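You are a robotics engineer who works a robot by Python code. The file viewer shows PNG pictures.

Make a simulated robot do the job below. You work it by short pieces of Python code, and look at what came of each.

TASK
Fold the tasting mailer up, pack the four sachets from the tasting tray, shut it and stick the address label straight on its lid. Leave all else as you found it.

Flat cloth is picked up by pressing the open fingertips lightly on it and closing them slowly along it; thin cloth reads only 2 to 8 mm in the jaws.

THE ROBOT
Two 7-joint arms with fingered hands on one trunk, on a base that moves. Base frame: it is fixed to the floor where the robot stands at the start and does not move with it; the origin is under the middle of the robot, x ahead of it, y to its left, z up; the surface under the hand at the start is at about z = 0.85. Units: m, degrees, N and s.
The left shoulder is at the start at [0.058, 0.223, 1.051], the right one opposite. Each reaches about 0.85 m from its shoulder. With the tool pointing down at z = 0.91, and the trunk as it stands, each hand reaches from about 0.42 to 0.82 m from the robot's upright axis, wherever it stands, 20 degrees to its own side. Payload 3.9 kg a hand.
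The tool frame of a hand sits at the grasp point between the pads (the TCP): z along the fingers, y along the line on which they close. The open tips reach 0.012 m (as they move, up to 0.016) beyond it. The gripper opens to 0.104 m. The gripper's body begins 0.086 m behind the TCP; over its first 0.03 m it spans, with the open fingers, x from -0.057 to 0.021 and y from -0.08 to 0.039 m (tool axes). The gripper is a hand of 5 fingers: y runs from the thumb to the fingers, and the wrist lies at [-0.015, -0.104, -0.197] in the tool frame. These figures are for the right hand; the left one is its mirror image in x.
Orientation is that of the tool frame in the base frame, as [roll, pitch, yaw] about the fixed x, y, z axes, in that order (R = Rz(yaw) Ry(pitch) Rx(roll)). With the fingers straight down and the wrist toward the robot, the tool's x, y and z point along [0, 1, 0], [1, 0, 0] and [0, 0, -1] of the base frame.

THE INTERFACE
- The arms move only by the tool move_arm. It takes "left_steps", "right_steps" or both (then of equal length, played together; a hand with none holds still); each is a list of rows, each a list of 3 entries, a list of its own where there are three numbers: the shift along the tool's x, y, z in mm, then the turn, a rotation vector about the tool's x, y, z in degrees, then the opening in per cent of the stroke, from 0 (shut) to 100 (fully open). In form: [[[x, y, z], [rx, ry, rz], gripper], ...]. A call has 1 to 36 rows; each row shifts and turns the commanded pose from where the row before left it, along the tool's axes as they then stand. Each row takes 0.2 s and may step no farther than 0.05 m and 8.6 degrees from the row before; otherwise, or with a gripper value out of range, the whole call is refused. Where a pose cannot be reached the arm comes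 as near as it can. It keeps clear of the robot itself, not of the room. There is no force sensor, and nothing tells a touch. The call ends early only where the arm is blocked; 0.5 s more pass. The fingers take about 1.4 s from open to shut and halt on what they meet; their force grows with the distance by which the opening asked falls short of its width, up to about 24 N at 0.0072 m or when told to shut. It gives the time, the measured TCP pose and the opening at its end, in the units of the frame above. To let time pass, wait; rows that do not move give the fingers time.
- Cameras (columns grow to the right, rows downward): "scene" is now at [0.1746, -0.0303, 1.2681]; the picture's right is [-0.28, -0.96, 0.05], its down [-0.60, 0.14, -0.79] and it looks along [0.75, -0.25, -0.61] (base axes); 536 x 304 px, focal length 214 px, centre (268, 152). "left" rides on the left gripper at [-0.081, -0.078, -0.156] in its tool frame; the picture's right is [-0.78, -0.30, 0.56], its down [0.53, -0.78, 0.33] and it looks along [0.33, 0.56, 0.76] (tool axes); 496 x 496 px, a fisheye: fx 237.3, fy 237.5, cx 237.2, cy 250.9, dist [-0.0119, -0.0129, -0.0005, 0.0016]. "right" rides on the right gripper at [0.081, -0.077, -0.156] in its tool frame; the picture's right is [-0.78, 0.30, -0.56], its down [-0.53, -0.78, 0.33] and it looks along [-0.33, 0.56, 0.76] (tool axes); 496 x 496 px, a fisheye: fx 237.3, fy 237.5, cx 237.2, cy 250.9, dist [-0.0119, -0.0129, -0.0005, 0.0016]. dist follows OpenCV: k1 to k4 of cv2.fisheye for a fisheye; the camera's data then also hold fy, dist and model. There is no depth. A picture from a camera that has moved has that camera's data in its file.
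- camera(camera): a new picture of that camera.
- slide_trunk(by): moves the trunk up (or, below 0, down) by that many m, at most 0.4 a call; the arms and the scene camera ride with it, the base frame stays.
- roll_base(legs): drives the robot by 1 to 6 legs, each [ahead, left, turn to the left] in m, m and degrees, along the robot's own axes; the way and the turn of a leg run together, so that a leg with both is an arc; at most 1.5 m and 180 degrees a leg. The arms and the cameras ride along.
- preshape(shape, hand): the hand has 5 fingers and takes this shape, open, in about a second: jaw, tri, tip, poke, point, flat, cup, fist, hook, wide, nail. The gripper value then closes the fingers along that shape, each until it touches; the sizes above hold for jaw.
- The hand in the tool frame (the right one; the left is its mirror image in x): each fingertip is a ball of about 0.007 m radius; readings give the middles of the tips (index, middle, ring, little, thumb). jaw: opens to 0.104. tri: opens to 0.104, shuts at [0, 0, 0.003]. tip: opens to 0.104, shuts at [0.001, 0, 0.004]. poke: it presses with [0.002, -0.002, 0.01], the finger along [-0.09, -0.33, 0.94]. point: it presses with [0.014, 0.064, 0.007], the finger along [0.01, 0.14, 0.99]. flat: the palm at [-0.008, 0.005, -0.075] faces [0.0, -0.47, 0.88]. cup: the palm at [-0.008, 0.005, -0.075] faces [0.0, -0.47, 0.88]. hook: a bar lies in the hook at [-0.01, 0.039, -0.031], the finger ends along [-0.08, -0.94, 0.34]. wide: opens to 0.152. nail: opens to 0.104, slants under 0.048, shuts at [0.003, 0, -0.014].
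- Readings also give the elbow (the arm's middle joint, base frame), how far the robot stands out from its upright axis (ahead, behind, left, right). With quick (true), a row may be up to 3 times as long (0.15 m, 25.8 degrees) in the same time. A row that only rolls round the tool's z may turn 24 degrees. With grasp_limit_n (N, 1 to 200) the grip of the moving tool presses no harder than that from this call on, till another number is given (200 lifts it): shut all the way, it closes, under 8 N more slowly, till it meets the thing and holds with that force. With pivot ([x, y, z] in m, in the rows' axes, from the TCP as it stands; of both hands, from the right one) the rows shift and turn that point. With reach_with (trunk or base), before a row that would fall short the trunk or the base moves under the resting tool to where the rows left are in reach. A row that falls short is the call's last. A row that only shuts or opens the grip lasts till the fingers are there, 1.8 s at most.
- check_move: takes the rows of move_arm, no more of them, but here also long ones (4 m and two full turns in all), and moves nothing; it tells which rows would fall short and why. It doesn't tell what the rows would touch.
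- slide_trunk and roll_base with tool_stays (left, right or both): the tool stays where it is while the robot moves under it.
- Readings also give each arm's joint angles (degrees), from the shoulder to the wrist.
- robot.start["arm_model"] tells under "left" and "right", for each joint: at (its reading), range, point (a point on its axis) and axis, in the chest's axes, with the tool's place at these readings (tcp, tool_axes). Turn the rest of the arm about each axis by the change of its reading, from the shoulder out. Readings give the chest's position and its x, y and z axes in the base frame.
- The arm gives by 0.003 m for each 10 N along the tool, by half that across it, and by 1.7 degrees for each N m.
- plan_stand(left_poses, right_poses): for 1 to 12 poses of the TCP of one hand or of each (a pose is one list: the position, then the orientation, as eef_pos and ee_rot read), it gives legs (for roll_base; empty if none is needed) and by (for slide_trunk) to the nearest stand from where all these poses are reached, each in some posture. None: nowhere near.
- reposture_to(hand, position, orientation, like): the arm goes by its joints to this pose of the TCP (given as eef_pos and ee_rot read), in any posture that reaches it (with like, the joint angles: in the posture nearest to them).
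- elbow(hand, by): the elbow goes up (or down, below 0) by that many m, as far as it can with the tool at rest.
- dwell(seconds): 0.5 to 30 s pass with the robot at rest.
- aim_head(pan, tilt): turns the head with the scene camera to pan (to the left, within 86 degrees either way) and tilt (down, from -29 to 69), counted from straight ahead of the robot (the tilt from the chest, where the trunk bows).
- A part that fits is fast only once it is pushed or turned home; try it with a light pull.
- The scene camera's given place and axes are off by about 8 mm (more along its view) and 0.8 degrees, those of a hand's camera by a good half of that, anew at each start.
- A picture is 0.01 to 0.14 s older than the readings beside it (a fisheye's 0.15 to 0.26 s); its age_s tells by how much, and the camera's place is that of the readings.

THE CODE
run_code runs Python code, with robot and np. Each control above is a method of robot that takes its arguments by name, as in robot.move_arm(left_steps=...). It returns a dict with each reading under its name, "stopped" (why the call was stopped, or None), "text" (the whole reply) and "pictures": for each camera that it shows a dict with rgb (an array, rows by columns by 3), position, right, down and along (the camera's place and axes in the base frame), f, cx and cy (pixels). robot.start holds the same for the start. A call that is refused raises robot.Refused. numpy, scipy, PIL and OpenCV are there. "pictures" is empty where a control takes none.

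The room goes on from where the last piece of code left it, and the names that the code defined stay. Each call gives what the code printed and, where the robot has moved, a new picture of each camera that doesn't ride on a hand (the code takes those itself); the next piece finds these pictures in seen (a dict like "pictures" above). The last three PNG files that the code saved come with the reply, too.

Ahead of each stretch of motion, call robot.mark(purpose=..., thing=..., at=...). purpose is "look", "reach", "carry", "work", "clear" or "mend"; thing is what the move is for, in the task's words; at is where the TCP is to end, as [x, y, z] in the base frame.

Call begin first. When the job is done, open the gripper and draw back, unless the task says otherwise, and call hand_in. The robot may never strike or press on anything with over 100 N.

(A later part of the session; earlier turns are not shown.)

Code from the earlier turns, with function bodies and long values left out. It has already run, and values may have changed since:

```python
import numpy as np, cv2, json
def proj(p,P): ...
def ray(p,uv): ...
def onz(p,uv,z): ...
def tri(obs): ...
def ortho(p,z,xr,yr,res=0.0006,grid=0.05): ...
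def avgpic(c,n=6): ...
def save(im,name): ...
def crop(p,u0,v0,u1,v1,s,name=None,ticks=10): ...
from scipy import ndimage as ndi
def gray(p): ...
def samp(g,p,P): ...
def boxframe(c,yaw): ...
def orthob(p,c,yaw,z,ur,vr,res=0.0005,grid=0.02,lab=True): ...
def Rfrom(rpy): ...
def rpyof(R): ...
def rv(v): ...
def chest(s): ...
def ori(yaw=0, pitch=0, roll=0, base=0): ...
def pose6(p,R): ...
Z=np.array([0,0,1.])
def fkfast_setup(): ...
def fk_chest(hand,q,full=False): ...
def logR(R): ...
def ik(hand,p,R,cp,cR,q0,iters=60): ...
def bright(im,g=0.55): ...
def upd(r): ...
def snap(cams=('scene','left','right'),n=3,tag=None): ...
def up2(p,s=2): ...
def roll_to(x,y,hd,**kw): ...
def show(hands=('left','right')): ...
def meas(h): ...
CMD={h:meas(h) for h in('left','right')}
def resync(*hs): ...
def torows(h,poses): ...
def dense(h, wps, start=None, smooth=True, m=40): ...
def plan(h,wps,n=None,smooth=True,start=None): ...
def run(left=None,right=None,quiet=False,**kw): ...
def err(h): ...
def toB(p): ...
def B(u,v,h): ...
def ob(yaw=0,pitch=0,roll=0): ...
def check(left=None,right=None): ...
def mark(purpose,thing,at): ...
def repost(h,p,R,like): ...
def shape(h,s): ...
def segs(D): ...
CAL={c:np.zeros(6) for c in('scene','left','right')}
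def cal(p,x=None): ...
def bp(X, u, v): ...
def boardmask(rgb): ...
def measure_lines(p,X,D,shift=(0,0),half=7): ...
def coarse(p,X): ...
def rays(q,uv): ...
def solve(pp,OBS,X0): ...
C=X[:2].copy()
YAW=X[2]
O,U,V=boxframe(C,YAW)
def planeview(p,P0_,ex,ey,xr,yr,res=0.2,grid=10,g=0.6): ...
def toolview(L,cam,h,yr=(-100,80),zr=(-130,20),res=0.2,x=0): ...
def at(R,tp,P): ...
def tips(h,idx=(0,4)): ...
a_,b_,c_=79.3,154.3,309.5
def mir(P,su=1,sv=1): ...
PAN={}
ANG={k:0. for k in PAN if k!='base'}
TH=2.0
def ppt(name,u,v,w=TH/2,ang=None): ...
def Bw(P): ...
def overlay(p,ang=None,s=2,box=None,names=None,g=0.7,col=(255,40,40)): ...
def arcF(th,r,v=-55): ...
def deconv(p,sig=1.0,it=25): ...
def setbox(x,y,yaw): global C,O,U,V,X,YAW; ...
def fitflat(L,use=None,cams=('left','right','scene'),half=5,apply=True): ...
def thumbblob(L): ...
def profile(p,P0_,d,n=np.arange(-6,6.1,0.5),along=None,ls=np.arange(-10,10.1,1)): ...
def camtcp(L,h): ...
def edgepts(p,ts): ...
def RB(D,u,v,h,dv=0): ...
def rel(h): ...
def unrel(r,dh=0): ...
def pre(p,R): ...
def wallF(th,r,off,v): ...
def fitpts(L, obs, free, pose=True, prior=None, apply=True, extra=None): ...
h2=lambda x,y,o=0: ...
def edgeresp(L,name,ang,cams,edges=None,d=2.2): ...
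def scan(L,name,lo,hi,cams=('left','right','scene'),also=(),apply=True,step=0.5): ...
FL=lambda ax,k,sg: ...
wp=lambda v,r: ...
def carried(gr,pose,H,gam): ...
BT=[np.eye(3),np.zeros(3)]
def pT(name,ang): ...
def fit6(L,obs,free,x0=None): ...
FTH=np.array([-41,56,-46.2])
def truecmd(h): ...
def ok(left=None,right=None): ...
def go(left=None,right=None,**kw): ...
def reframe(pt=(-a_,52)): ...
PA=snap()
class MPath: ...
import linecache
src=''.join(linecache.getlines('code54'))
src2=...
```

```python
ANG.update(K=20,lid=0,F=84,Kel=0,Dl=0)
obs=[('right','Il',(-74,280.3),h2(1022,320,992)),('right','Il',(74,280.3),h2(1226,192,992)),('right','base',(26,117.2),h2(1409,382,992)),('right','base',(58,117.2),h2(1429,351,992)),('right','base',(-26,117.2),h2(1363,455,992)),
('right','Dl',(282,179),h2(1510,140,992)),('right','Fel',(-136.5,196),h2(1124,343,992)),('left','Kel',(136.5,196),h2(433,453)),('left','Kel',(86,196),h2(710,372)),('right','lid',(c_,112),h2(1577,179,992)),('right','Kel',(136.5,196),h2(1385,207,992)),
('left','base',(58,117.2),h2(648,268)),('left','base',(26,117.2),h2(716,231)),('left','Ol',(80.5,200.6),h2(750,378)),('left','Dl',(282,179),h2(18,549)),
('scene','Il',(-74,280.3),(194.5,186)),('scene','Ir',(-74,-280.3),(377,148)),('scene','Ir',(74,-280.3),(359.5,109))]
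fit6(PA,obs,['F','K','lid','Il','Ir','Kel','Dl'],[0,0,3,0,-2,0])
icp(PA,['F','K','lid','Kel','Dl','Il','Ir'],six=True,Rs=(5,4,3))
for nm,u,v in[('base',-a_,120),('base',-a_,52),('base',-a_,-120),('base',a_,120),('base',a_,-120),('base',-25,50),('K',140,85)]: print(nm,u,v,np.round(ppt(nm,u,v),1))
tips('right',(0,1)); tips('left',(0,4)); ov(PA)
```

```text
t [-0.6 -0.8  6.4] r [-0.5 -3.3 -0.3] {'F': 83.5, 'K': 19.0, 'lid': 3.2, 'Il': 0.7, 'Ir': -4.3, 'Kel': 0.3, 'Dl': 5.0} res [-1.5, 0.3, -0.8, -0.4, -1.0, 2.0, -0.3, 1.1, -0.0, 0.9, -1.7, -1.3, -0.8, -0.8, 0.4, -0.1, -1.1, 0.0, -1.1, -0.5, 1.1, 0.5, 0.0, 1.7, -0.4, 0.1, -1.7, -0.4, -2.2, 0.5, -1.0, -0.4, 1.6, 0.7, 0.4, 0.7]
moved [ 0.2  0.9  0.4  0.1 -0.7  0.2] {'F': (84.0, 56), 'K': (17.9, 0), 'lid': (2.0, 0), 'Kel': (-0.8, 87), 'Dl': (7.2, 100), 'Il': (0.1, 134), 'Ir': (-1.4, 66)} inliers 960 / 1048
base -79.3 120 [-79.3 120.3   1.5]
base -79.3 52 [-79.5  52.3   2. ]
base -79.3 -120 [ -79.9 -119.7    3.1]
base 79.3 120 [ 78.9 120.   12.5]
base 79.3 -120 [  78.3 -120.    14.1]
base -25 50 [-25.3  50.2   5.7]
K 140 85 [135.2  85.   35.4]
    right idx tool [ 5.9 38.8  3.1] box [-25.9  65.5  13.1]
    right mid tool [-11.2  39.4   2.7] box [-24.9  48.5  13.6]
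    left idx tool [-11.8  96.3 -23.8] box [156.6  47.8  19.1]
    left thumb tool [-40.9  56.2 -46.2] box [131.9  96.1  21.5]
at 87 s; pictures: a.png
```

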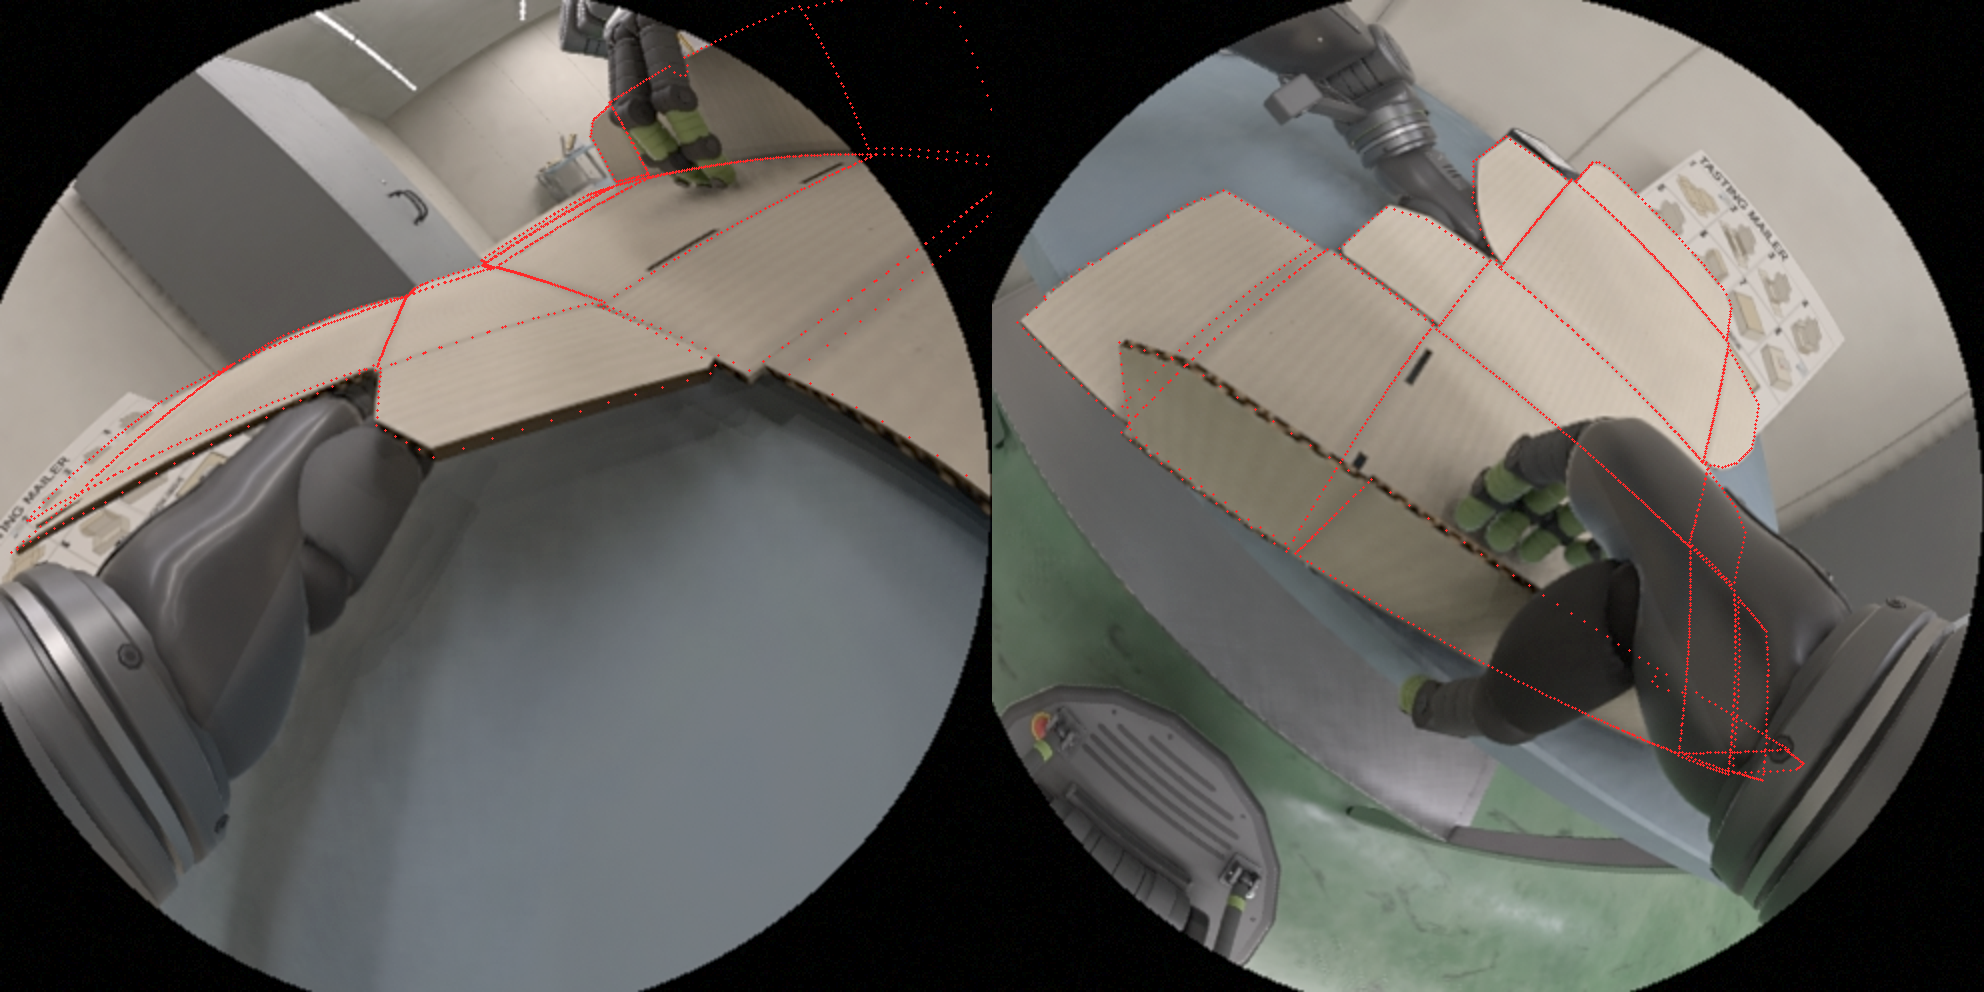

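```python
def enh(p,box,s,lo=None,hi=None):
    im=crop(p,*box,s,ticks=0).astype(float); m=boardmask(im); g=im.mean(2); lo=lo or np.percentile(g[m],8); hi=hi or np.percentile(g[m],99)
    return np.clip((im-lo*0.85)/(hi-lo*0.85)*235,0,255).astype(np.uint8)
PB={c:avgpic(c,10) for c in('left','right')}
save(enh(PB['right'],(5,60,385,330),4),'a.png'); save(enh(PB['left'],(170,50,496,270),5),'b.png')
for c in PB: PB[c]['cam']=c
pt=lambda l,r_:(lambda t:(np.round(toB(t[0]),1),t[1]))(tri([(cal(PB['left']),h2(*l)),(cal(PB['right']),h2(*r_,992))]))
print('slot rear end',pt((648,268),(1429,351))); print('slot front end',pt((716,231),(1409,382))); print('slot2 rear end',pt((803,182),(1363,455)))
```

```text
slot rear end (array([ 57.6, 116.7,  11.2]), [array([-0.3, -0.1]), array([-0.2,  0.1])])
slot front end (array([ 26.9, 117.2,   9. ]), [array([-1.3, -0.5]), array([-0.9,  0.4])])
slot2 rear end (array([-26.4, 117.3,   5.9]), [array([-0.5, -0.2]), array([-0.5,  0.1])])
at 87 s; pictures: a.png, b.png
```

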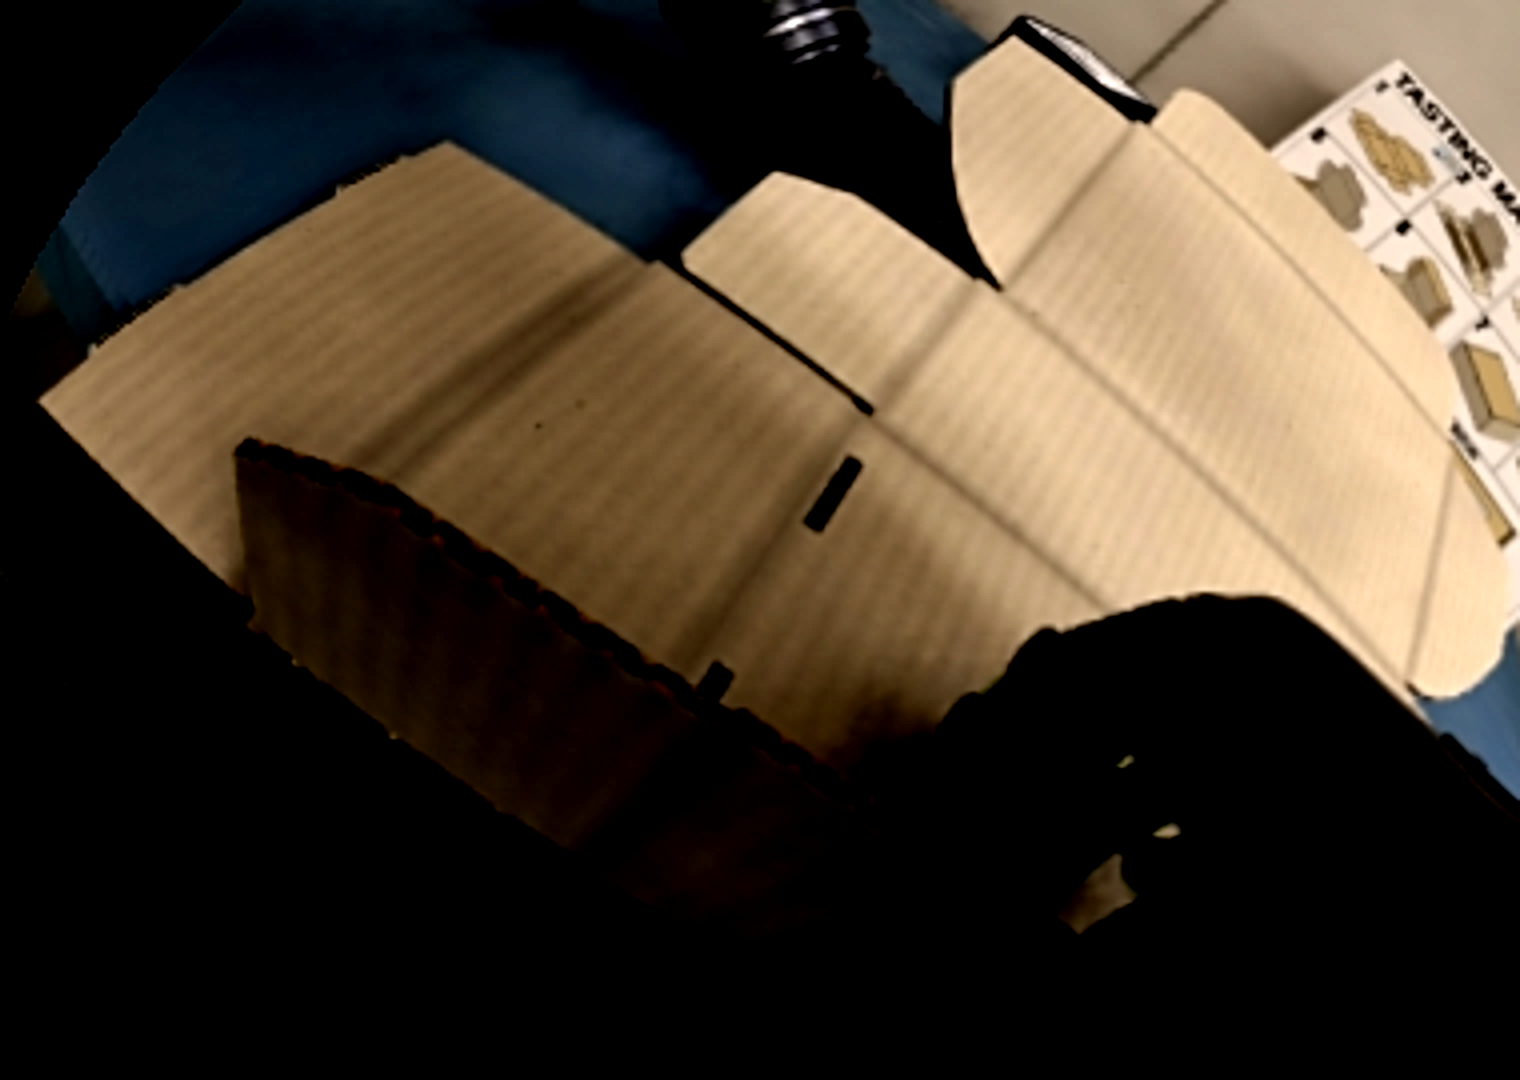

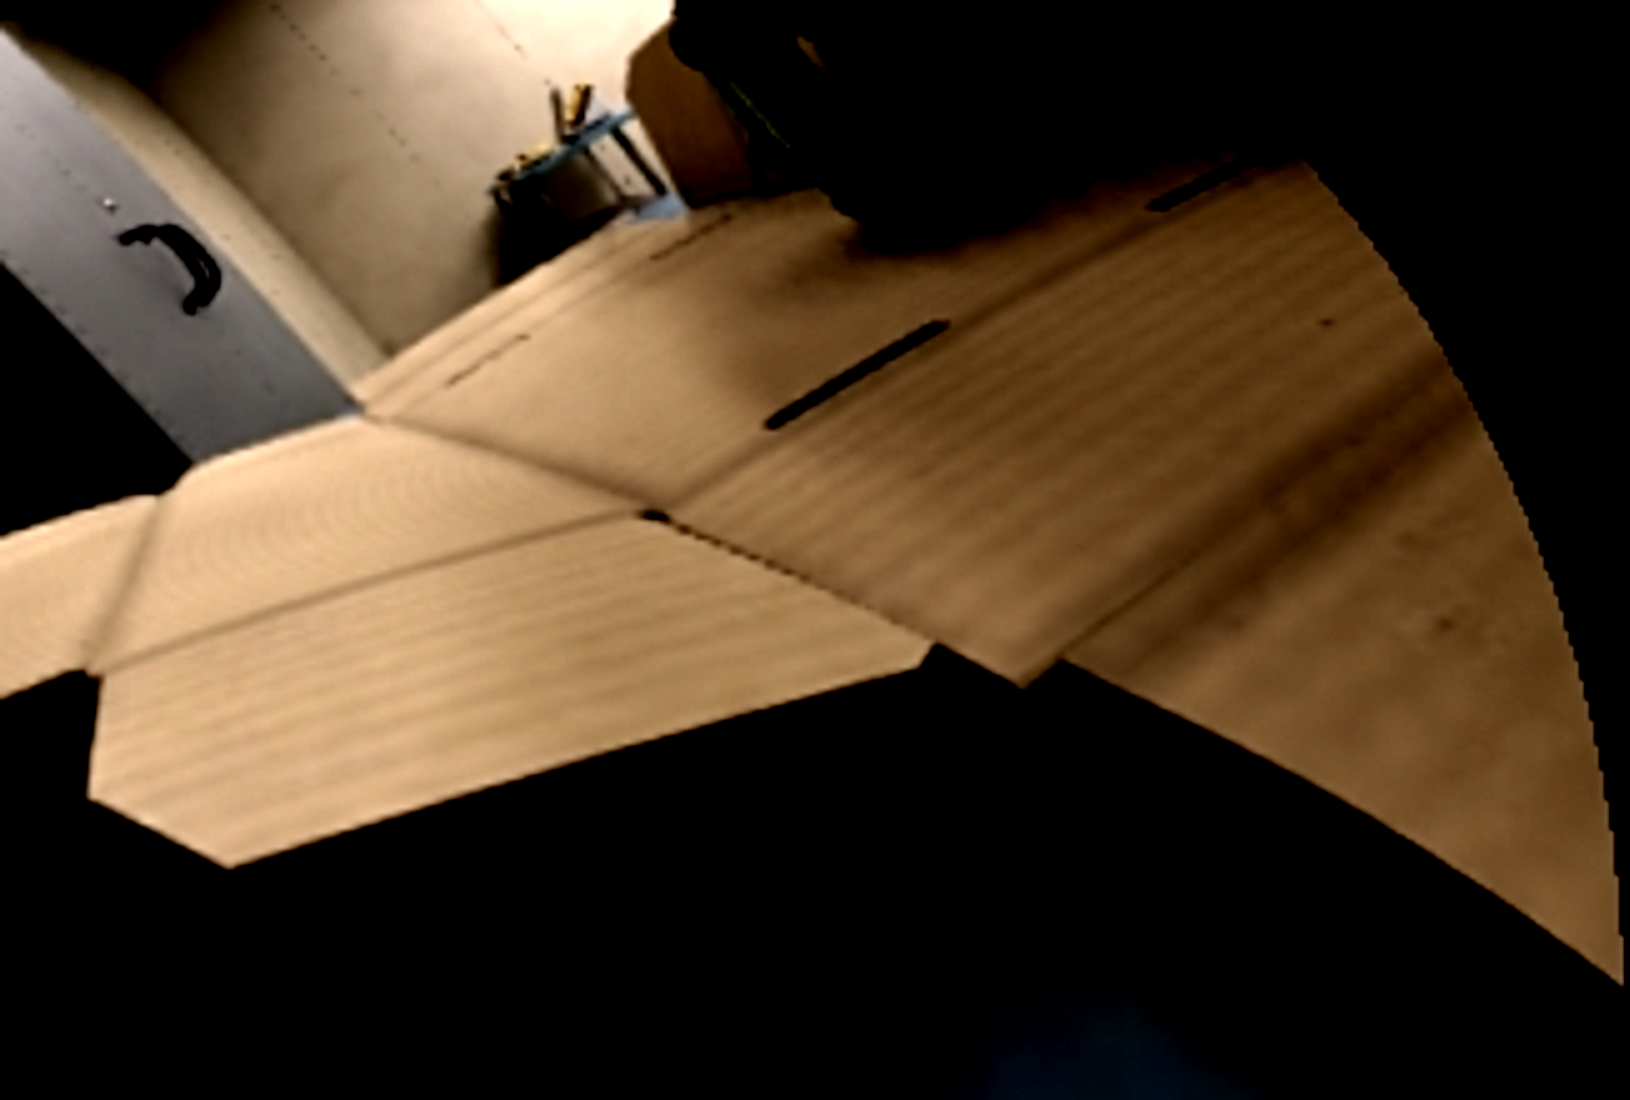

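```python
reframe((0,0))
def wallK(th,r,off,v,h0=1,du=0):
    t=np.radians(th); return B(a_+du+r*np.cos(t)+off*np.sin(t),v,h0+r*np.sin(t)-off*np.cos(t))
RLs=ob(-97,26)
pl=[(at(RLs,FTH,wallK(th,r_,10,v,h0)),RLs,100) for th,r_,v,h0 in((27,57,92,10),(36,59,87,10),(47,60,82,10),(58,61,78,10),(69,62,75,9),(80,62,75,8),(91,62,75,6),(100,62,75,5))]
pr=[(CMD['right'][0]+Z*0.004,CMD['right'][1],62)]
mark('work','back wall of the mailer',pl[-1][0])
go(left=pl,right=pr); tips('right',(0,1,4)); tips('left',(0,4))
PA=snap(); ANG.update(K=95,lid=0,Kel=0,Dl=0,Il=0,Ir=0)
icp(PA,['F','K','lid'],six=True,Rs=(16,12,8,5,3)); ov(PA)
```

```text
box [ 0.4217641 -0.3004245] 3.485990960085117
left: t=89.5 box [123.8  99.    1.7] err(uvz) [ 1.  -0.9 -0. ] rot [-0.1  0.2  0.6] w 0.096 q [37, 25, -39, 65, 102, -66, -82]
right: t=89.5 box [-67.1  59.2  11.7] err(uvz) [-0.9 -1.2  5.2] rot [ 0.  -0.9  0. ] w 0.065 q [43, 25, -91, 124, -1, -90, 81]
    right idx tool [ 7.  40.   3.9] box [-27.1  67.3  12.6]
    right mid tool [-10.4  39.7   5.7] box [-26.7  49.9  10.8]
    right thumb tool [  0.  -39.8   2.9] box [-106.2   58.2    4. ]
    left idx tool [-11.8  96.3 -23.8] box [103.8  24.7  65.5]
    left thumb tool [-38.9  58.5 -50.7] box [82.  73.2 73.1]
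moved [-0.9  1.6  3.4 -0.3  0.  -0.1] {'F': (83.6, 62), 'K': (96.5, 0), 'lid': (2.0, 0)} inliers 941 / 1035
at 90 s; pictures: scene, a.png
```

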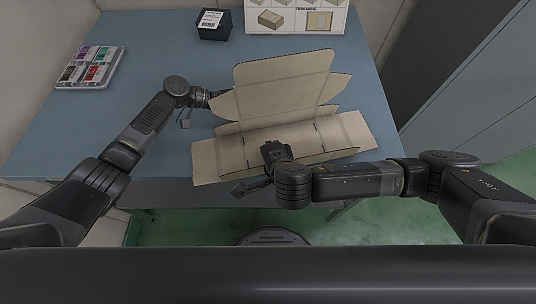

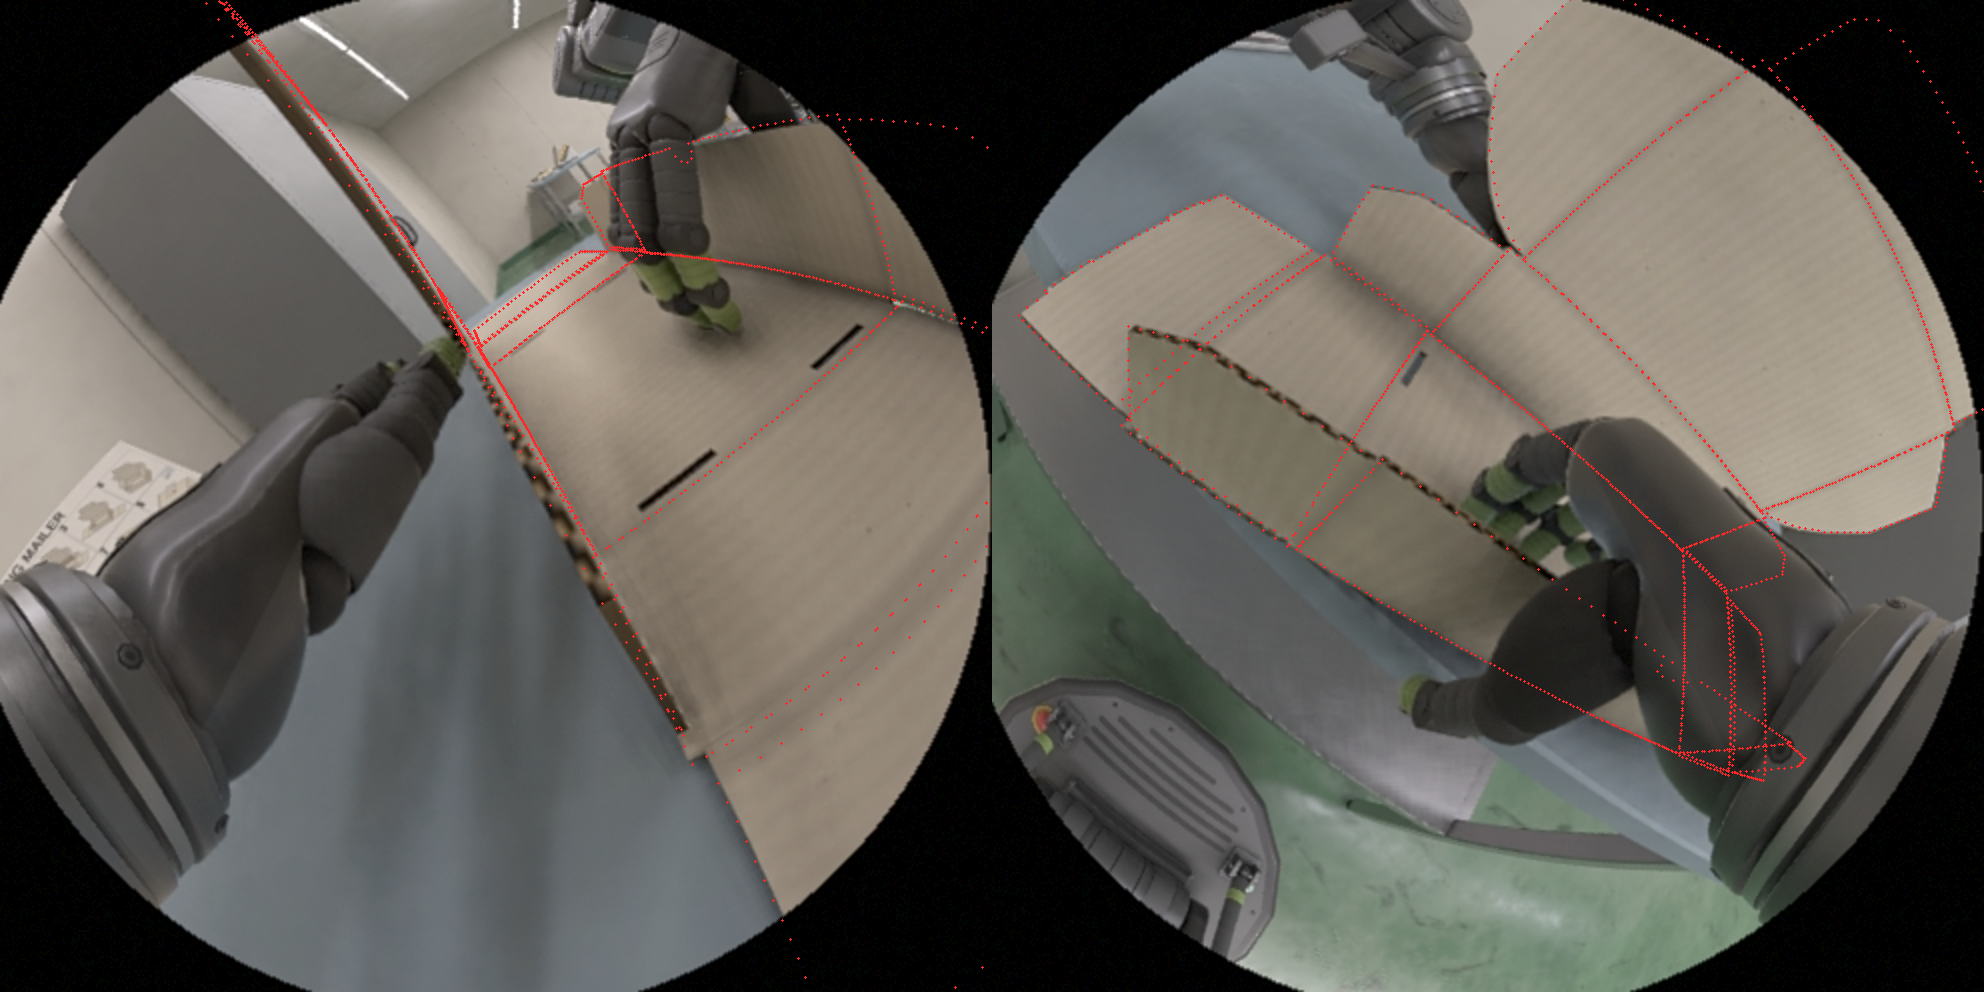

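```python
icp(PA,['F','K','lid','Ol','Or','Il','Ir'],six=True,Rs=(4,3,3))
for nm,u,v in[('base',-a_,120),('base',-a_,-120),('base',a_,120),('base',a_,-120),('Il',74,280),('Il',-74,280),('Ir',0,-280)]: print(nm,u,v,np.round(ppt(nm,u,v),1))
reframe((0,0)); ANG.update(Ol=0,Or=0,Il=0,Ir=0)
pl=[(at(RLs,FTH,wallK(th,r_,10,v,h0)),RLs,100) for th,r_,v,h0 in((107,60,73,3),(116,60,72,2),(125,60,72,2),(133,60,72,2),(139,60,72,2))]
mark('work','back wall of the mailer',pl[-1][0])
go(left=pl); err('right'); tips('left',(0,4))
PA=snap(); ANG.update(K=133,lid=0)
icp(PA,['F','K','lid'],six=True,Rs=(16,12,8,5,3)); ov(PA)
```

```text
moved [-0.  -0.2 -0.3  0.   0.   0. ] {'F': (83.8, 62), 'K': (96.4, 0), 'lid': (2.2, 0), 'Ol': (0.9, 45), 'Or': (1.0, 33), 'Il': (-1.2, 142), 'Ir': (0.9, 97)} inliers 959 / 1040
base -79.3 120 [-80.2 121.5   3.5]
base -79.3 -120 [ -80.4 -118.5    4.7]
base 79.3 120 [ 78.4 121.3   3.4]
base 79.3 -120 [  78.2 -118.7    4.6]
Il 74 280 [ 73.3 281.3   3.5]
Il -74 280 [-74.7 281.4   3.6]
Ir 0 -280 [  -1.3 -278.6    9.2]
box [ 0.42068849 -0.29912727] 3.418374908739289
left: t=91.4 box [ 86.5  94.4 -14.5] err(uvz) [ 1.6 -2.5  2.7] rot [-0.4  0.5 -0.1] w 0.096 q [31, 27, -39, 73, 101, -63, -80]
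right: t=91.4 box [-64.   57.7  10.4] err(uvz) [ 1.3 -1.2  3.9] rot [ 0.  -0.6  0.1] w 0.0644 q [43, 25, -90, 124, -1, -90, 80]
    left idx tool [-11.8  96.3 -23.8] box [66.  20.8 49.8]
    left thumb tool [-40.5  56.8 -47.4] box [43.1 69.9 53.5]
moved [ 2.1 -0.7  1.7 -0.3  0.4  0.4] {'F': (83.3, 54), 'K': (136.8, 0), 'lid': (-1.5, 0)} inliers 670 / 757
at 91 s; pictures: scene, a.png
```

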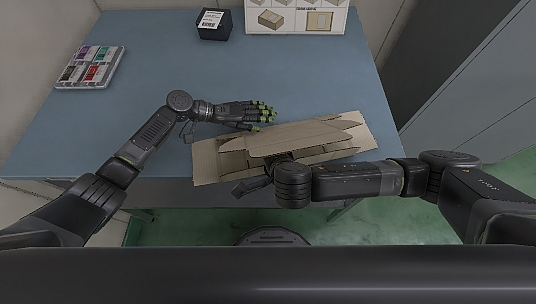

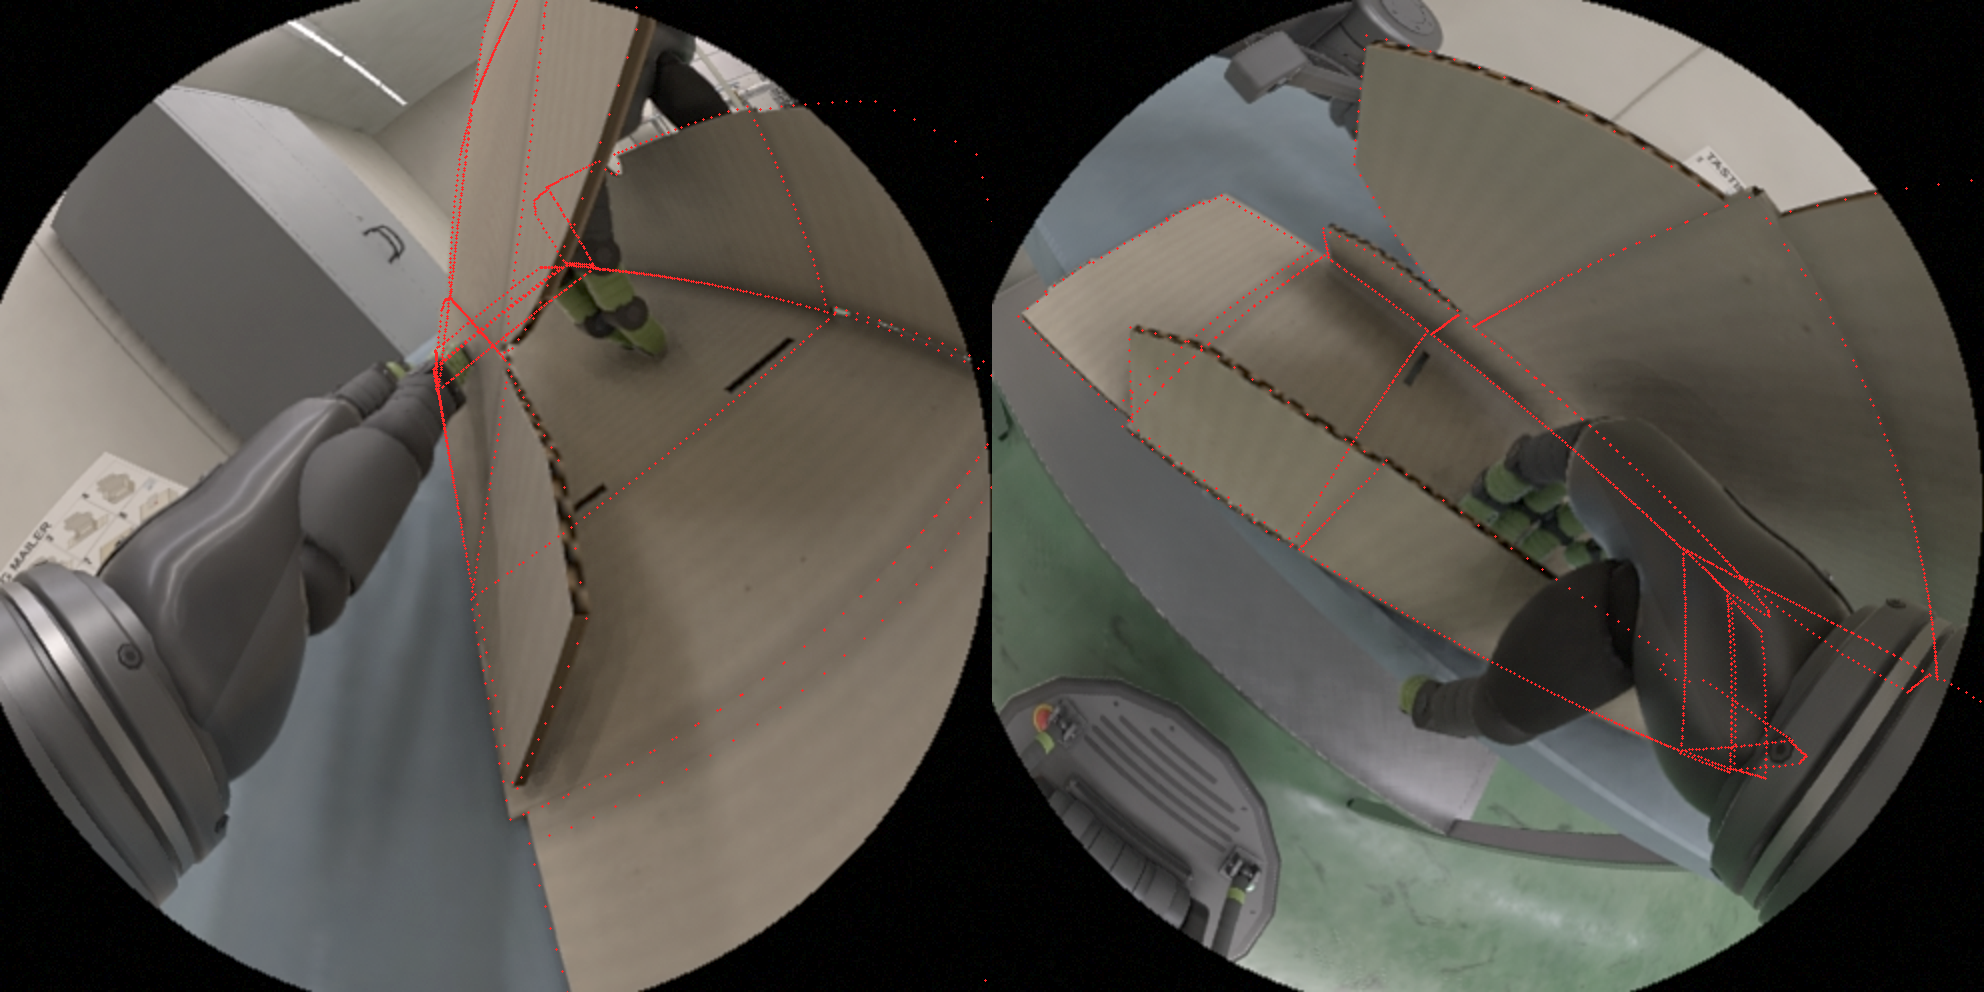

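```python
reframe((0,0)); ZB=1.5
FLAT=np.array([[-11.5,96.5,-24.5],[10,105.5,-20],[32.7,97,-24.4],[54.5,76.3,-36.5],[-41,56,-46.5]])
pl=[(at(RLs,FTH,wallK(th,r_,10,v,2)),RLs,100) for th,r_,v in((130,60,72),(118,60,72),(106,60,72),(95,59,74),(86,57,80),(76,54,95))]
RLe=ob(-92,26)
pl+=plan('left',[(at(RLe,FLAT[0],B(118,150,44)),RLe,100,36),(at(RLe,FLAT[0],B(100,176,40)),RLe,100,25)],start=pl[-1])
mark('reach','left back ear of the mailer',pl[-1][0])
go(left=pl); tips('left',(0,4))
PA=snap(); ANG.update(K=89,lid=0); BT[1]=np.array([0,0,ZB])
icp(PA,['F','K','lid','Kel','Dl'],six=True,Rs=(16,12,8,5,3)); ov(PA)
```

```text
box [ 0.42282155 -0.29970992] 3.7796453652641806
left: t=94.7 box [113.4 251.  -24.9] err(uvz) [-0.8 -0.6 -0.6] rot [-0.4 -0.2 -0.1] w 0.096 q [26, 39, -29, 67, 111, -71, -93]
    left idx tool [-11.8  96.3 -23.8] box [ 98.6 175.8  39.2]
    left thumb tool [-40.2  55.5 -47.2] box [ 71.9 223.7  41.9]
moved [-0.4  0.3  0.4 -0.2  0.  -0.2] {'F': (83.7, 54), 'K': (89.7, 0), 'lid': (1.2, 0), 'Kel': (1.5, 64), 'Dl': (-0.6, 88)} inliers 1030 / 1150
at 95 s; pictures: scene, a.png
```

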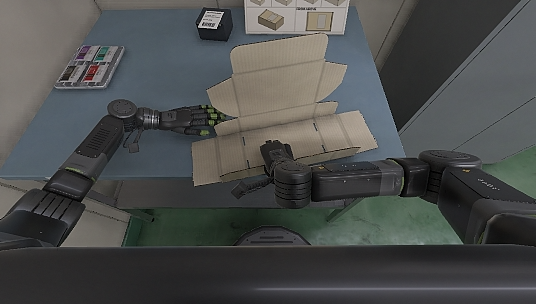

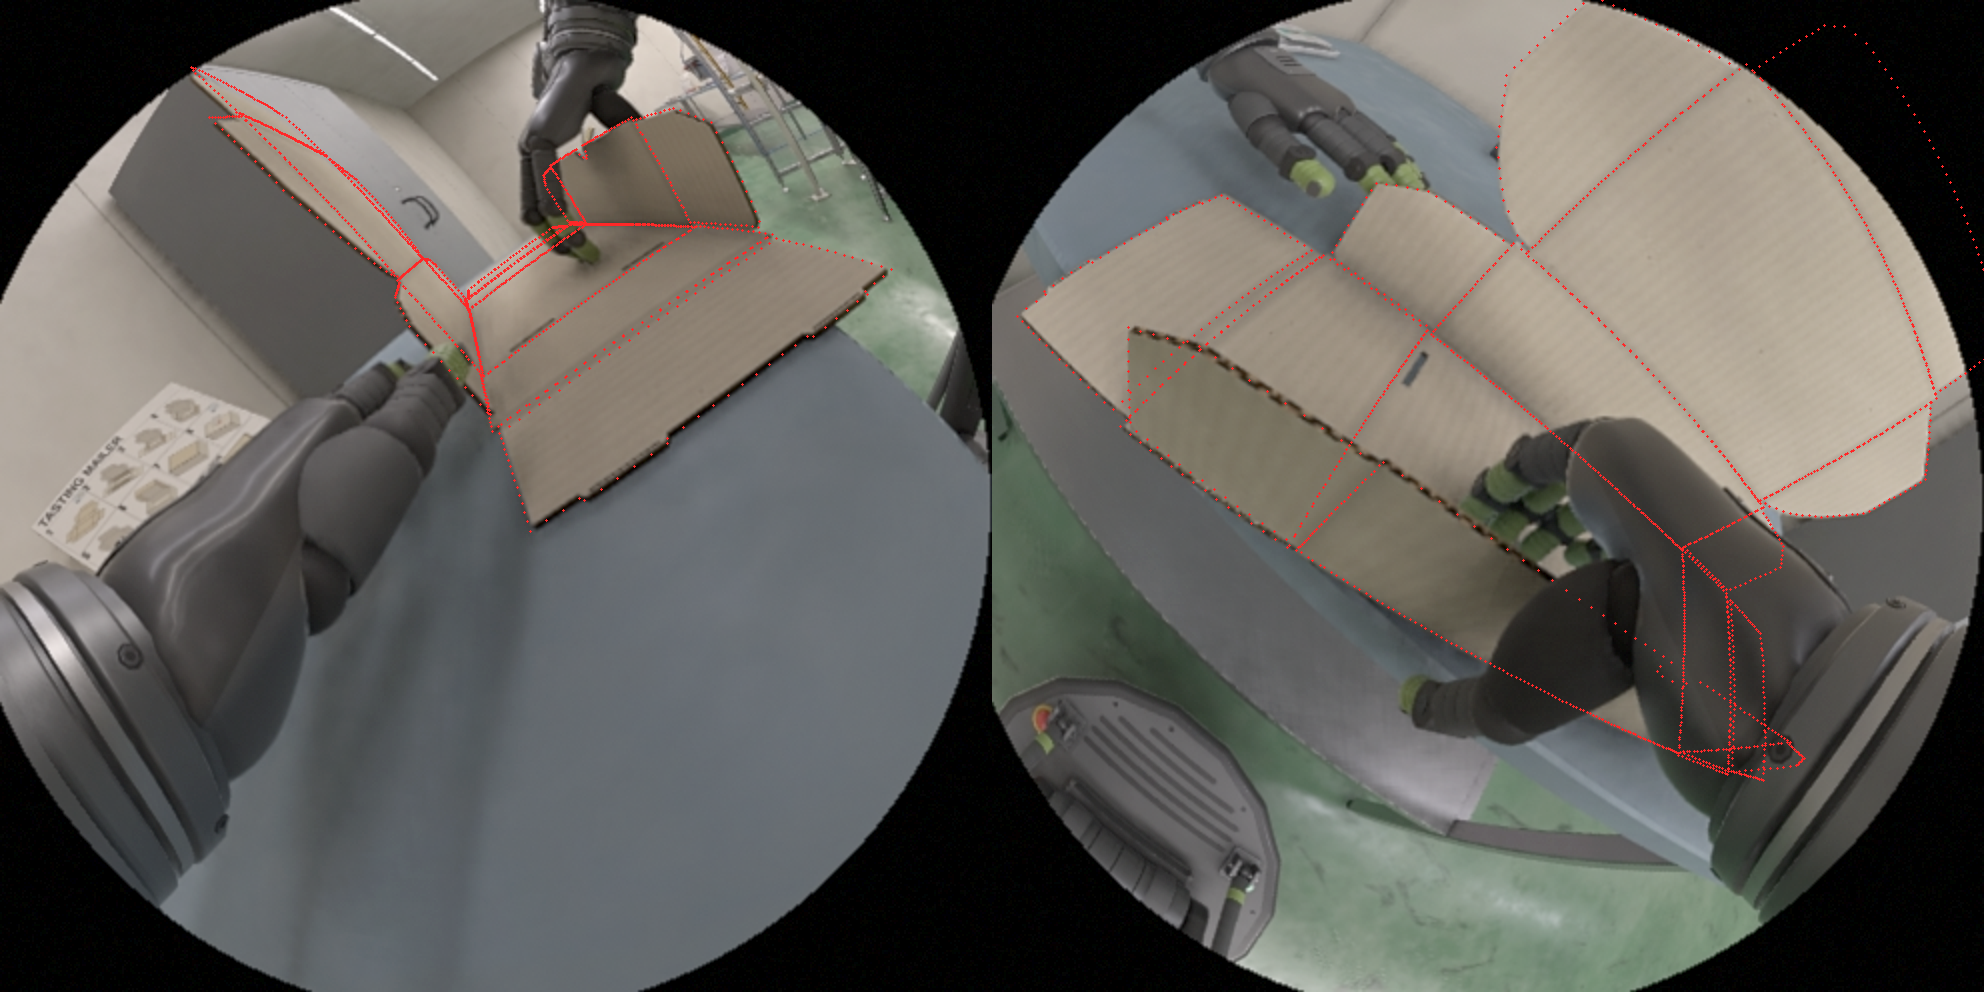

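```python
reframe((0,0))
def flatB(): BT[0]=np.eye(3); BT[1]=np.array([0,0,ZB])
flatB()
RH=ob(90,1.5)
pr=plan('right',[(B(-66,55,60),ob(0,4),62,30),(B(-55,35,104),ob(18,2),62,30),(B(-15,-40,104),ob(72,1.5),62),(B(6,-55,60),RH,62,30),(B(6,-55,22),RH,62,20),(B(6,-55,7),RH,62,7)])
mark('reach','base of the mailer',pr[-1][0])
go(right=pr); tips('right',(0,1,4))
def earpose(R_,hinge,su,sv,phi,r,h,tipset,rad,lead=None):
    # ear hinged at 'hinge'(u,v); su=+1 back ear, -1 front ear; sv=+1 left. Deepest tip touches its outer face near radius r.
    t=np.radians(phi); e=np.array([-su*np.sin(t),sv*np.cos(t),0]); n=np.array([su*np.cos(t),sv*np.sin(t),0])
    Q=(tipset@(rv([0,0,-YAW])@R_).T); d=Q@n-rad; w=np.exp(-(d-d.min())/2.5); w/=w.sum(); ref=w@Q
    T=np.array([hinge[0],hinge[1],0.])+e*(r-ref@e)+n*(1-d.min()); T[2]=h-ref[2]
    return Bw(T),T+Q
RLe=ob(-90,26); pl=[]
for phi in(-6,6,20,35,50,65,80,95,108,120,129,134):
    p_,Qb=earpose(RLe,(a_,120.3),1,1,phi,56,36,FLAT[:4],7); pl.append((p_,RLe,100))
    if phi in(6,50,95,134): print(phi,np.round(Qb[:,:2]).tolist())
mark('work','left back ear of the mailer',pl[-1][0])
go(left=pl); tips('left',(0,1,2,3,4))
PA=snap(); ANG.update(Kel=128)
icp(PA,['F','K','lid','Kel'],Rs=(12,8,5,3)); flatB(); ov(PA)
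```

```text
box [ 0.42235311 -0.29941491] 3.594399694913293
right: t=98.6 box [  6.4 -55.7  14.8] err(uvz) [ 0.4 -0.7  7.8] rot [-0.7 -0.3 -0.3] w 0.0636 q [61, 39, -82, 89, 102, -58, -64]
    right idx tool [ 5.7 39.   3.9] box [  0.9 -16.6  11.4]
    right mid tool [-11.5  38.8   3.9] box [ 18.1 -16.9  11.5]
    right thumb tool [  1.3 -41.    2.8] box [  4.9 -96.6  11.4]
6 [[81.0, 177.0], [103.0, 167.0], [126.0, 176.0], [147.0, 200.0]]
50 [[40.0, 164.0], [62.0, 154.0], [84.0, 163.0], [106.0, 187.0]]
95 [[0.0, 133.0], [22.0, 123.0], [45.0, 133.0], [66.0, 157.0]]
134 [[-17.0, 81.0], [4.0, 71.0], [27.0, 81.0], [49.0, 105.0]]
left: t=102.3 box [ -6.7 155.2 -31.1] err(uvz) [-0.9 -2.  -2.1] rot [ 0.1 -0.4  0. ] w 0.096 q [10, 41, -34, 98, 100, -49, -75]
    left idx tool [-11.6  95.8 -24.9] box [-18.8  79.9  33.1]
    left mid tool [ 10.  105.1 -19.1] box [ 2.8 69.  32.1]
    left ring tool [ 33.3  98.8 -27.4] box [26.1 78.3 36.9]
    left lit tool [ 54.4  76.3 -36.1] box [ 47.2 102.4  35.1]
    left thumb tool [-40.2  55.5 -47.2] box [-47.4 125.9  35.3]
moved [ 1.6 -0.1  0.2] {'F': (82.7, 113), 'K': (85.9, 0), 'lid': (0.3, 0), 'Kel': (133.5, 51)} inliers 747 / 849
at 102 s; pictures: scene, a.png
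```

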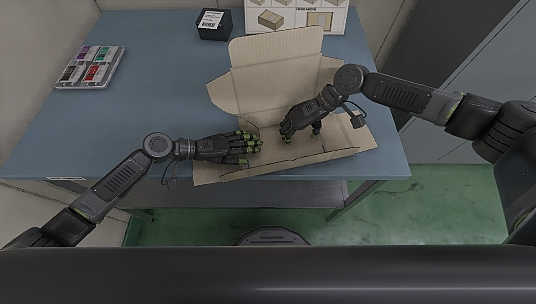

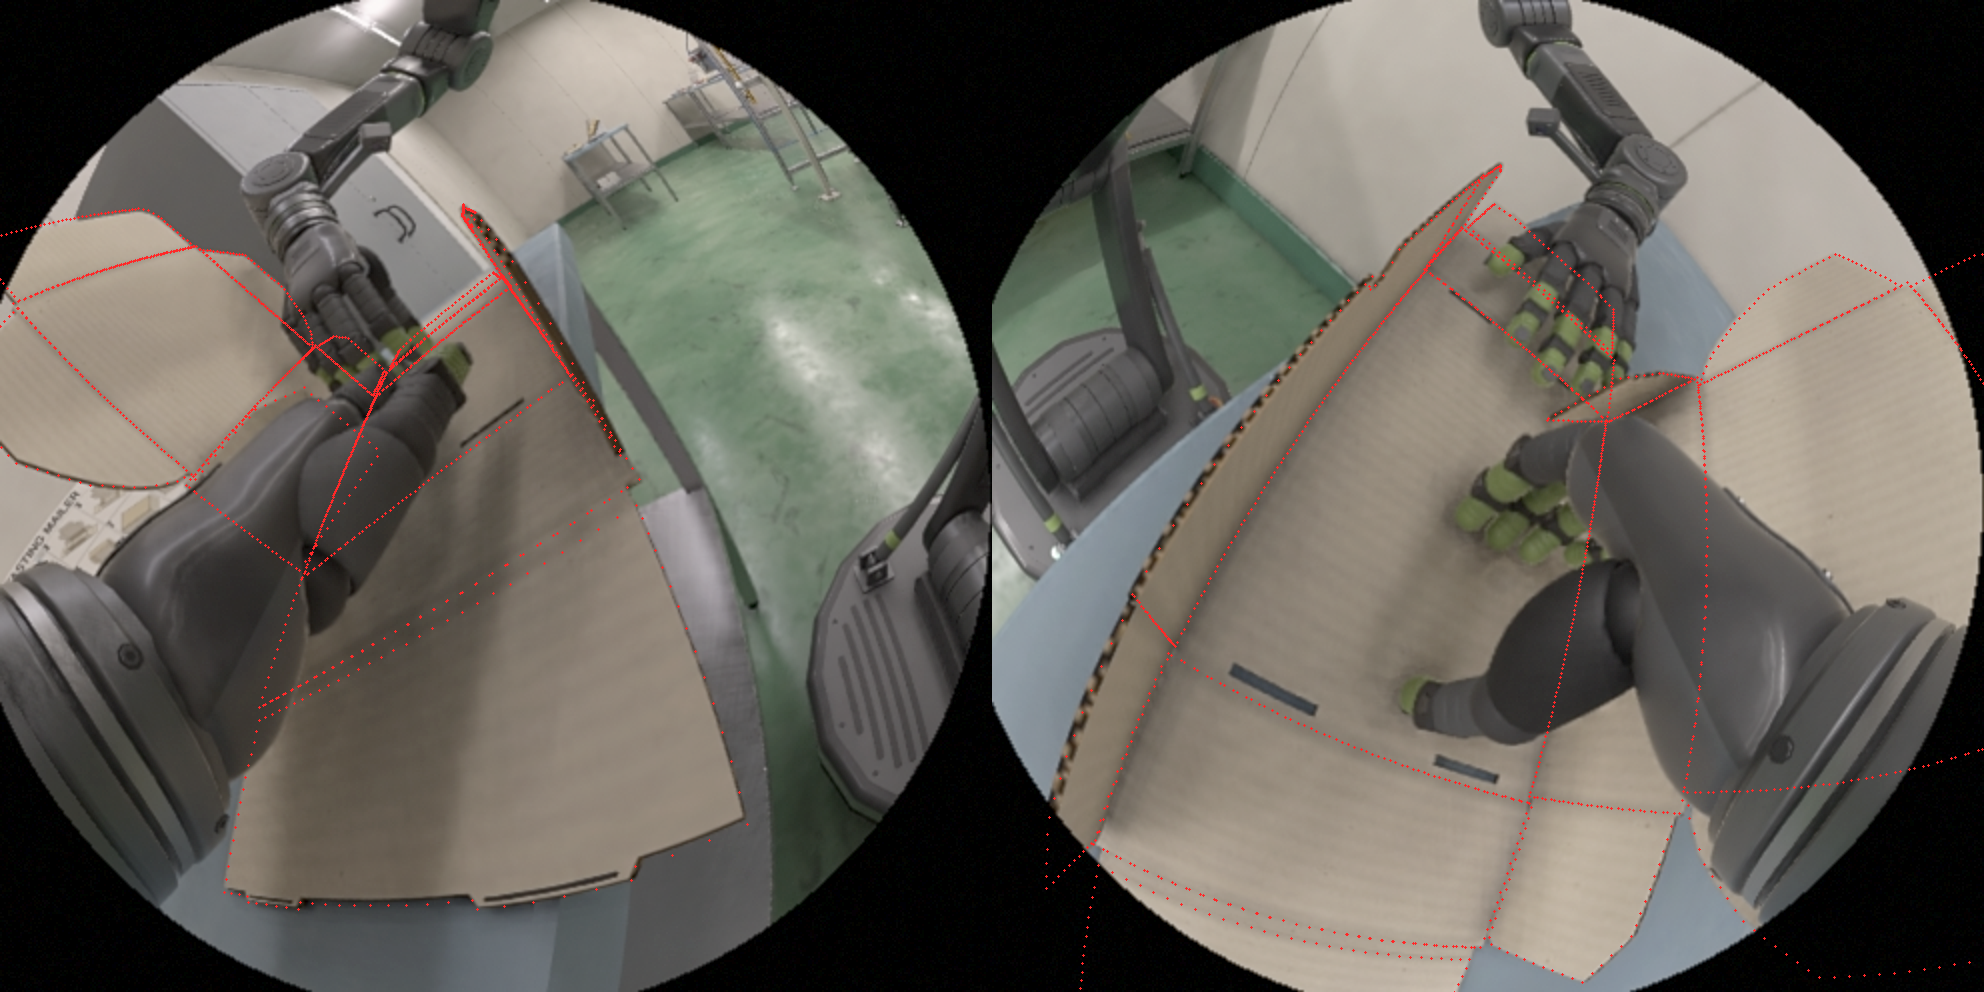

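```python
pl=[]
for phi in(120,102,85,72):
    p_,Qb=earpose(RLe,(a_,120.3),1,1,phi,56,38,FLAT[:4],7); pl.append((p_-U*0.012*(phi<100),RLe,100))
RLf=ob(-35,15); TJL=np.array([0,-31,2.8])
pl+=plan('left',[(at(RLe,FLAT[1],B(10,175,100)),RLe,100,36),(at(RLf,TJL,B(-112,110,118)),RLf,100,36)],start=pl[-1])
mark('reach','front wall of the mailer',pl[-1][0])
go(left=pl); shape('left','jaw')
PA=snap(); ANG.update(Kel=88,K=89)
icp(PA,['F','K','lid','Kel'],Rs=(12,8,5,3)); flatB(); ov(PA)
```

```text
left hand would fall short: row 12, 13, 14 (row 12: joint 4 at its end (1 is at the shoulder); short by 0.023 m and 5.0 degrees; no clear posture reaches the last pose from here; it does with the base 0.0 m ahead and 0.1 to the left; it does with the tool turned by [8.0, 13.0, 0.0] degrees about the base axes; with reach_with the robot looks for a place from which the rows are in reach)
left fingertips at the last pose, as now bent (base frame): [[0.398, -0.268, 1.026], [0.419, -0.255, 1.023], [0.423, -0.231, 1.029], [0.413, -0.2, 1.031], [0.345, -0.269, 1.037]]
Traceback (most recent call last):
  File "code63", line 8, in <module>
    go(left=pl); shape('left','jaw')
    ~~^^^^^^^^^
  File "code47", line 19, in go
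    assert ok(left,right),'not in reach'
           ~~^^^^^^^^^^^^
AssertionError: not in reach
at 102 s; pictures: scene
```

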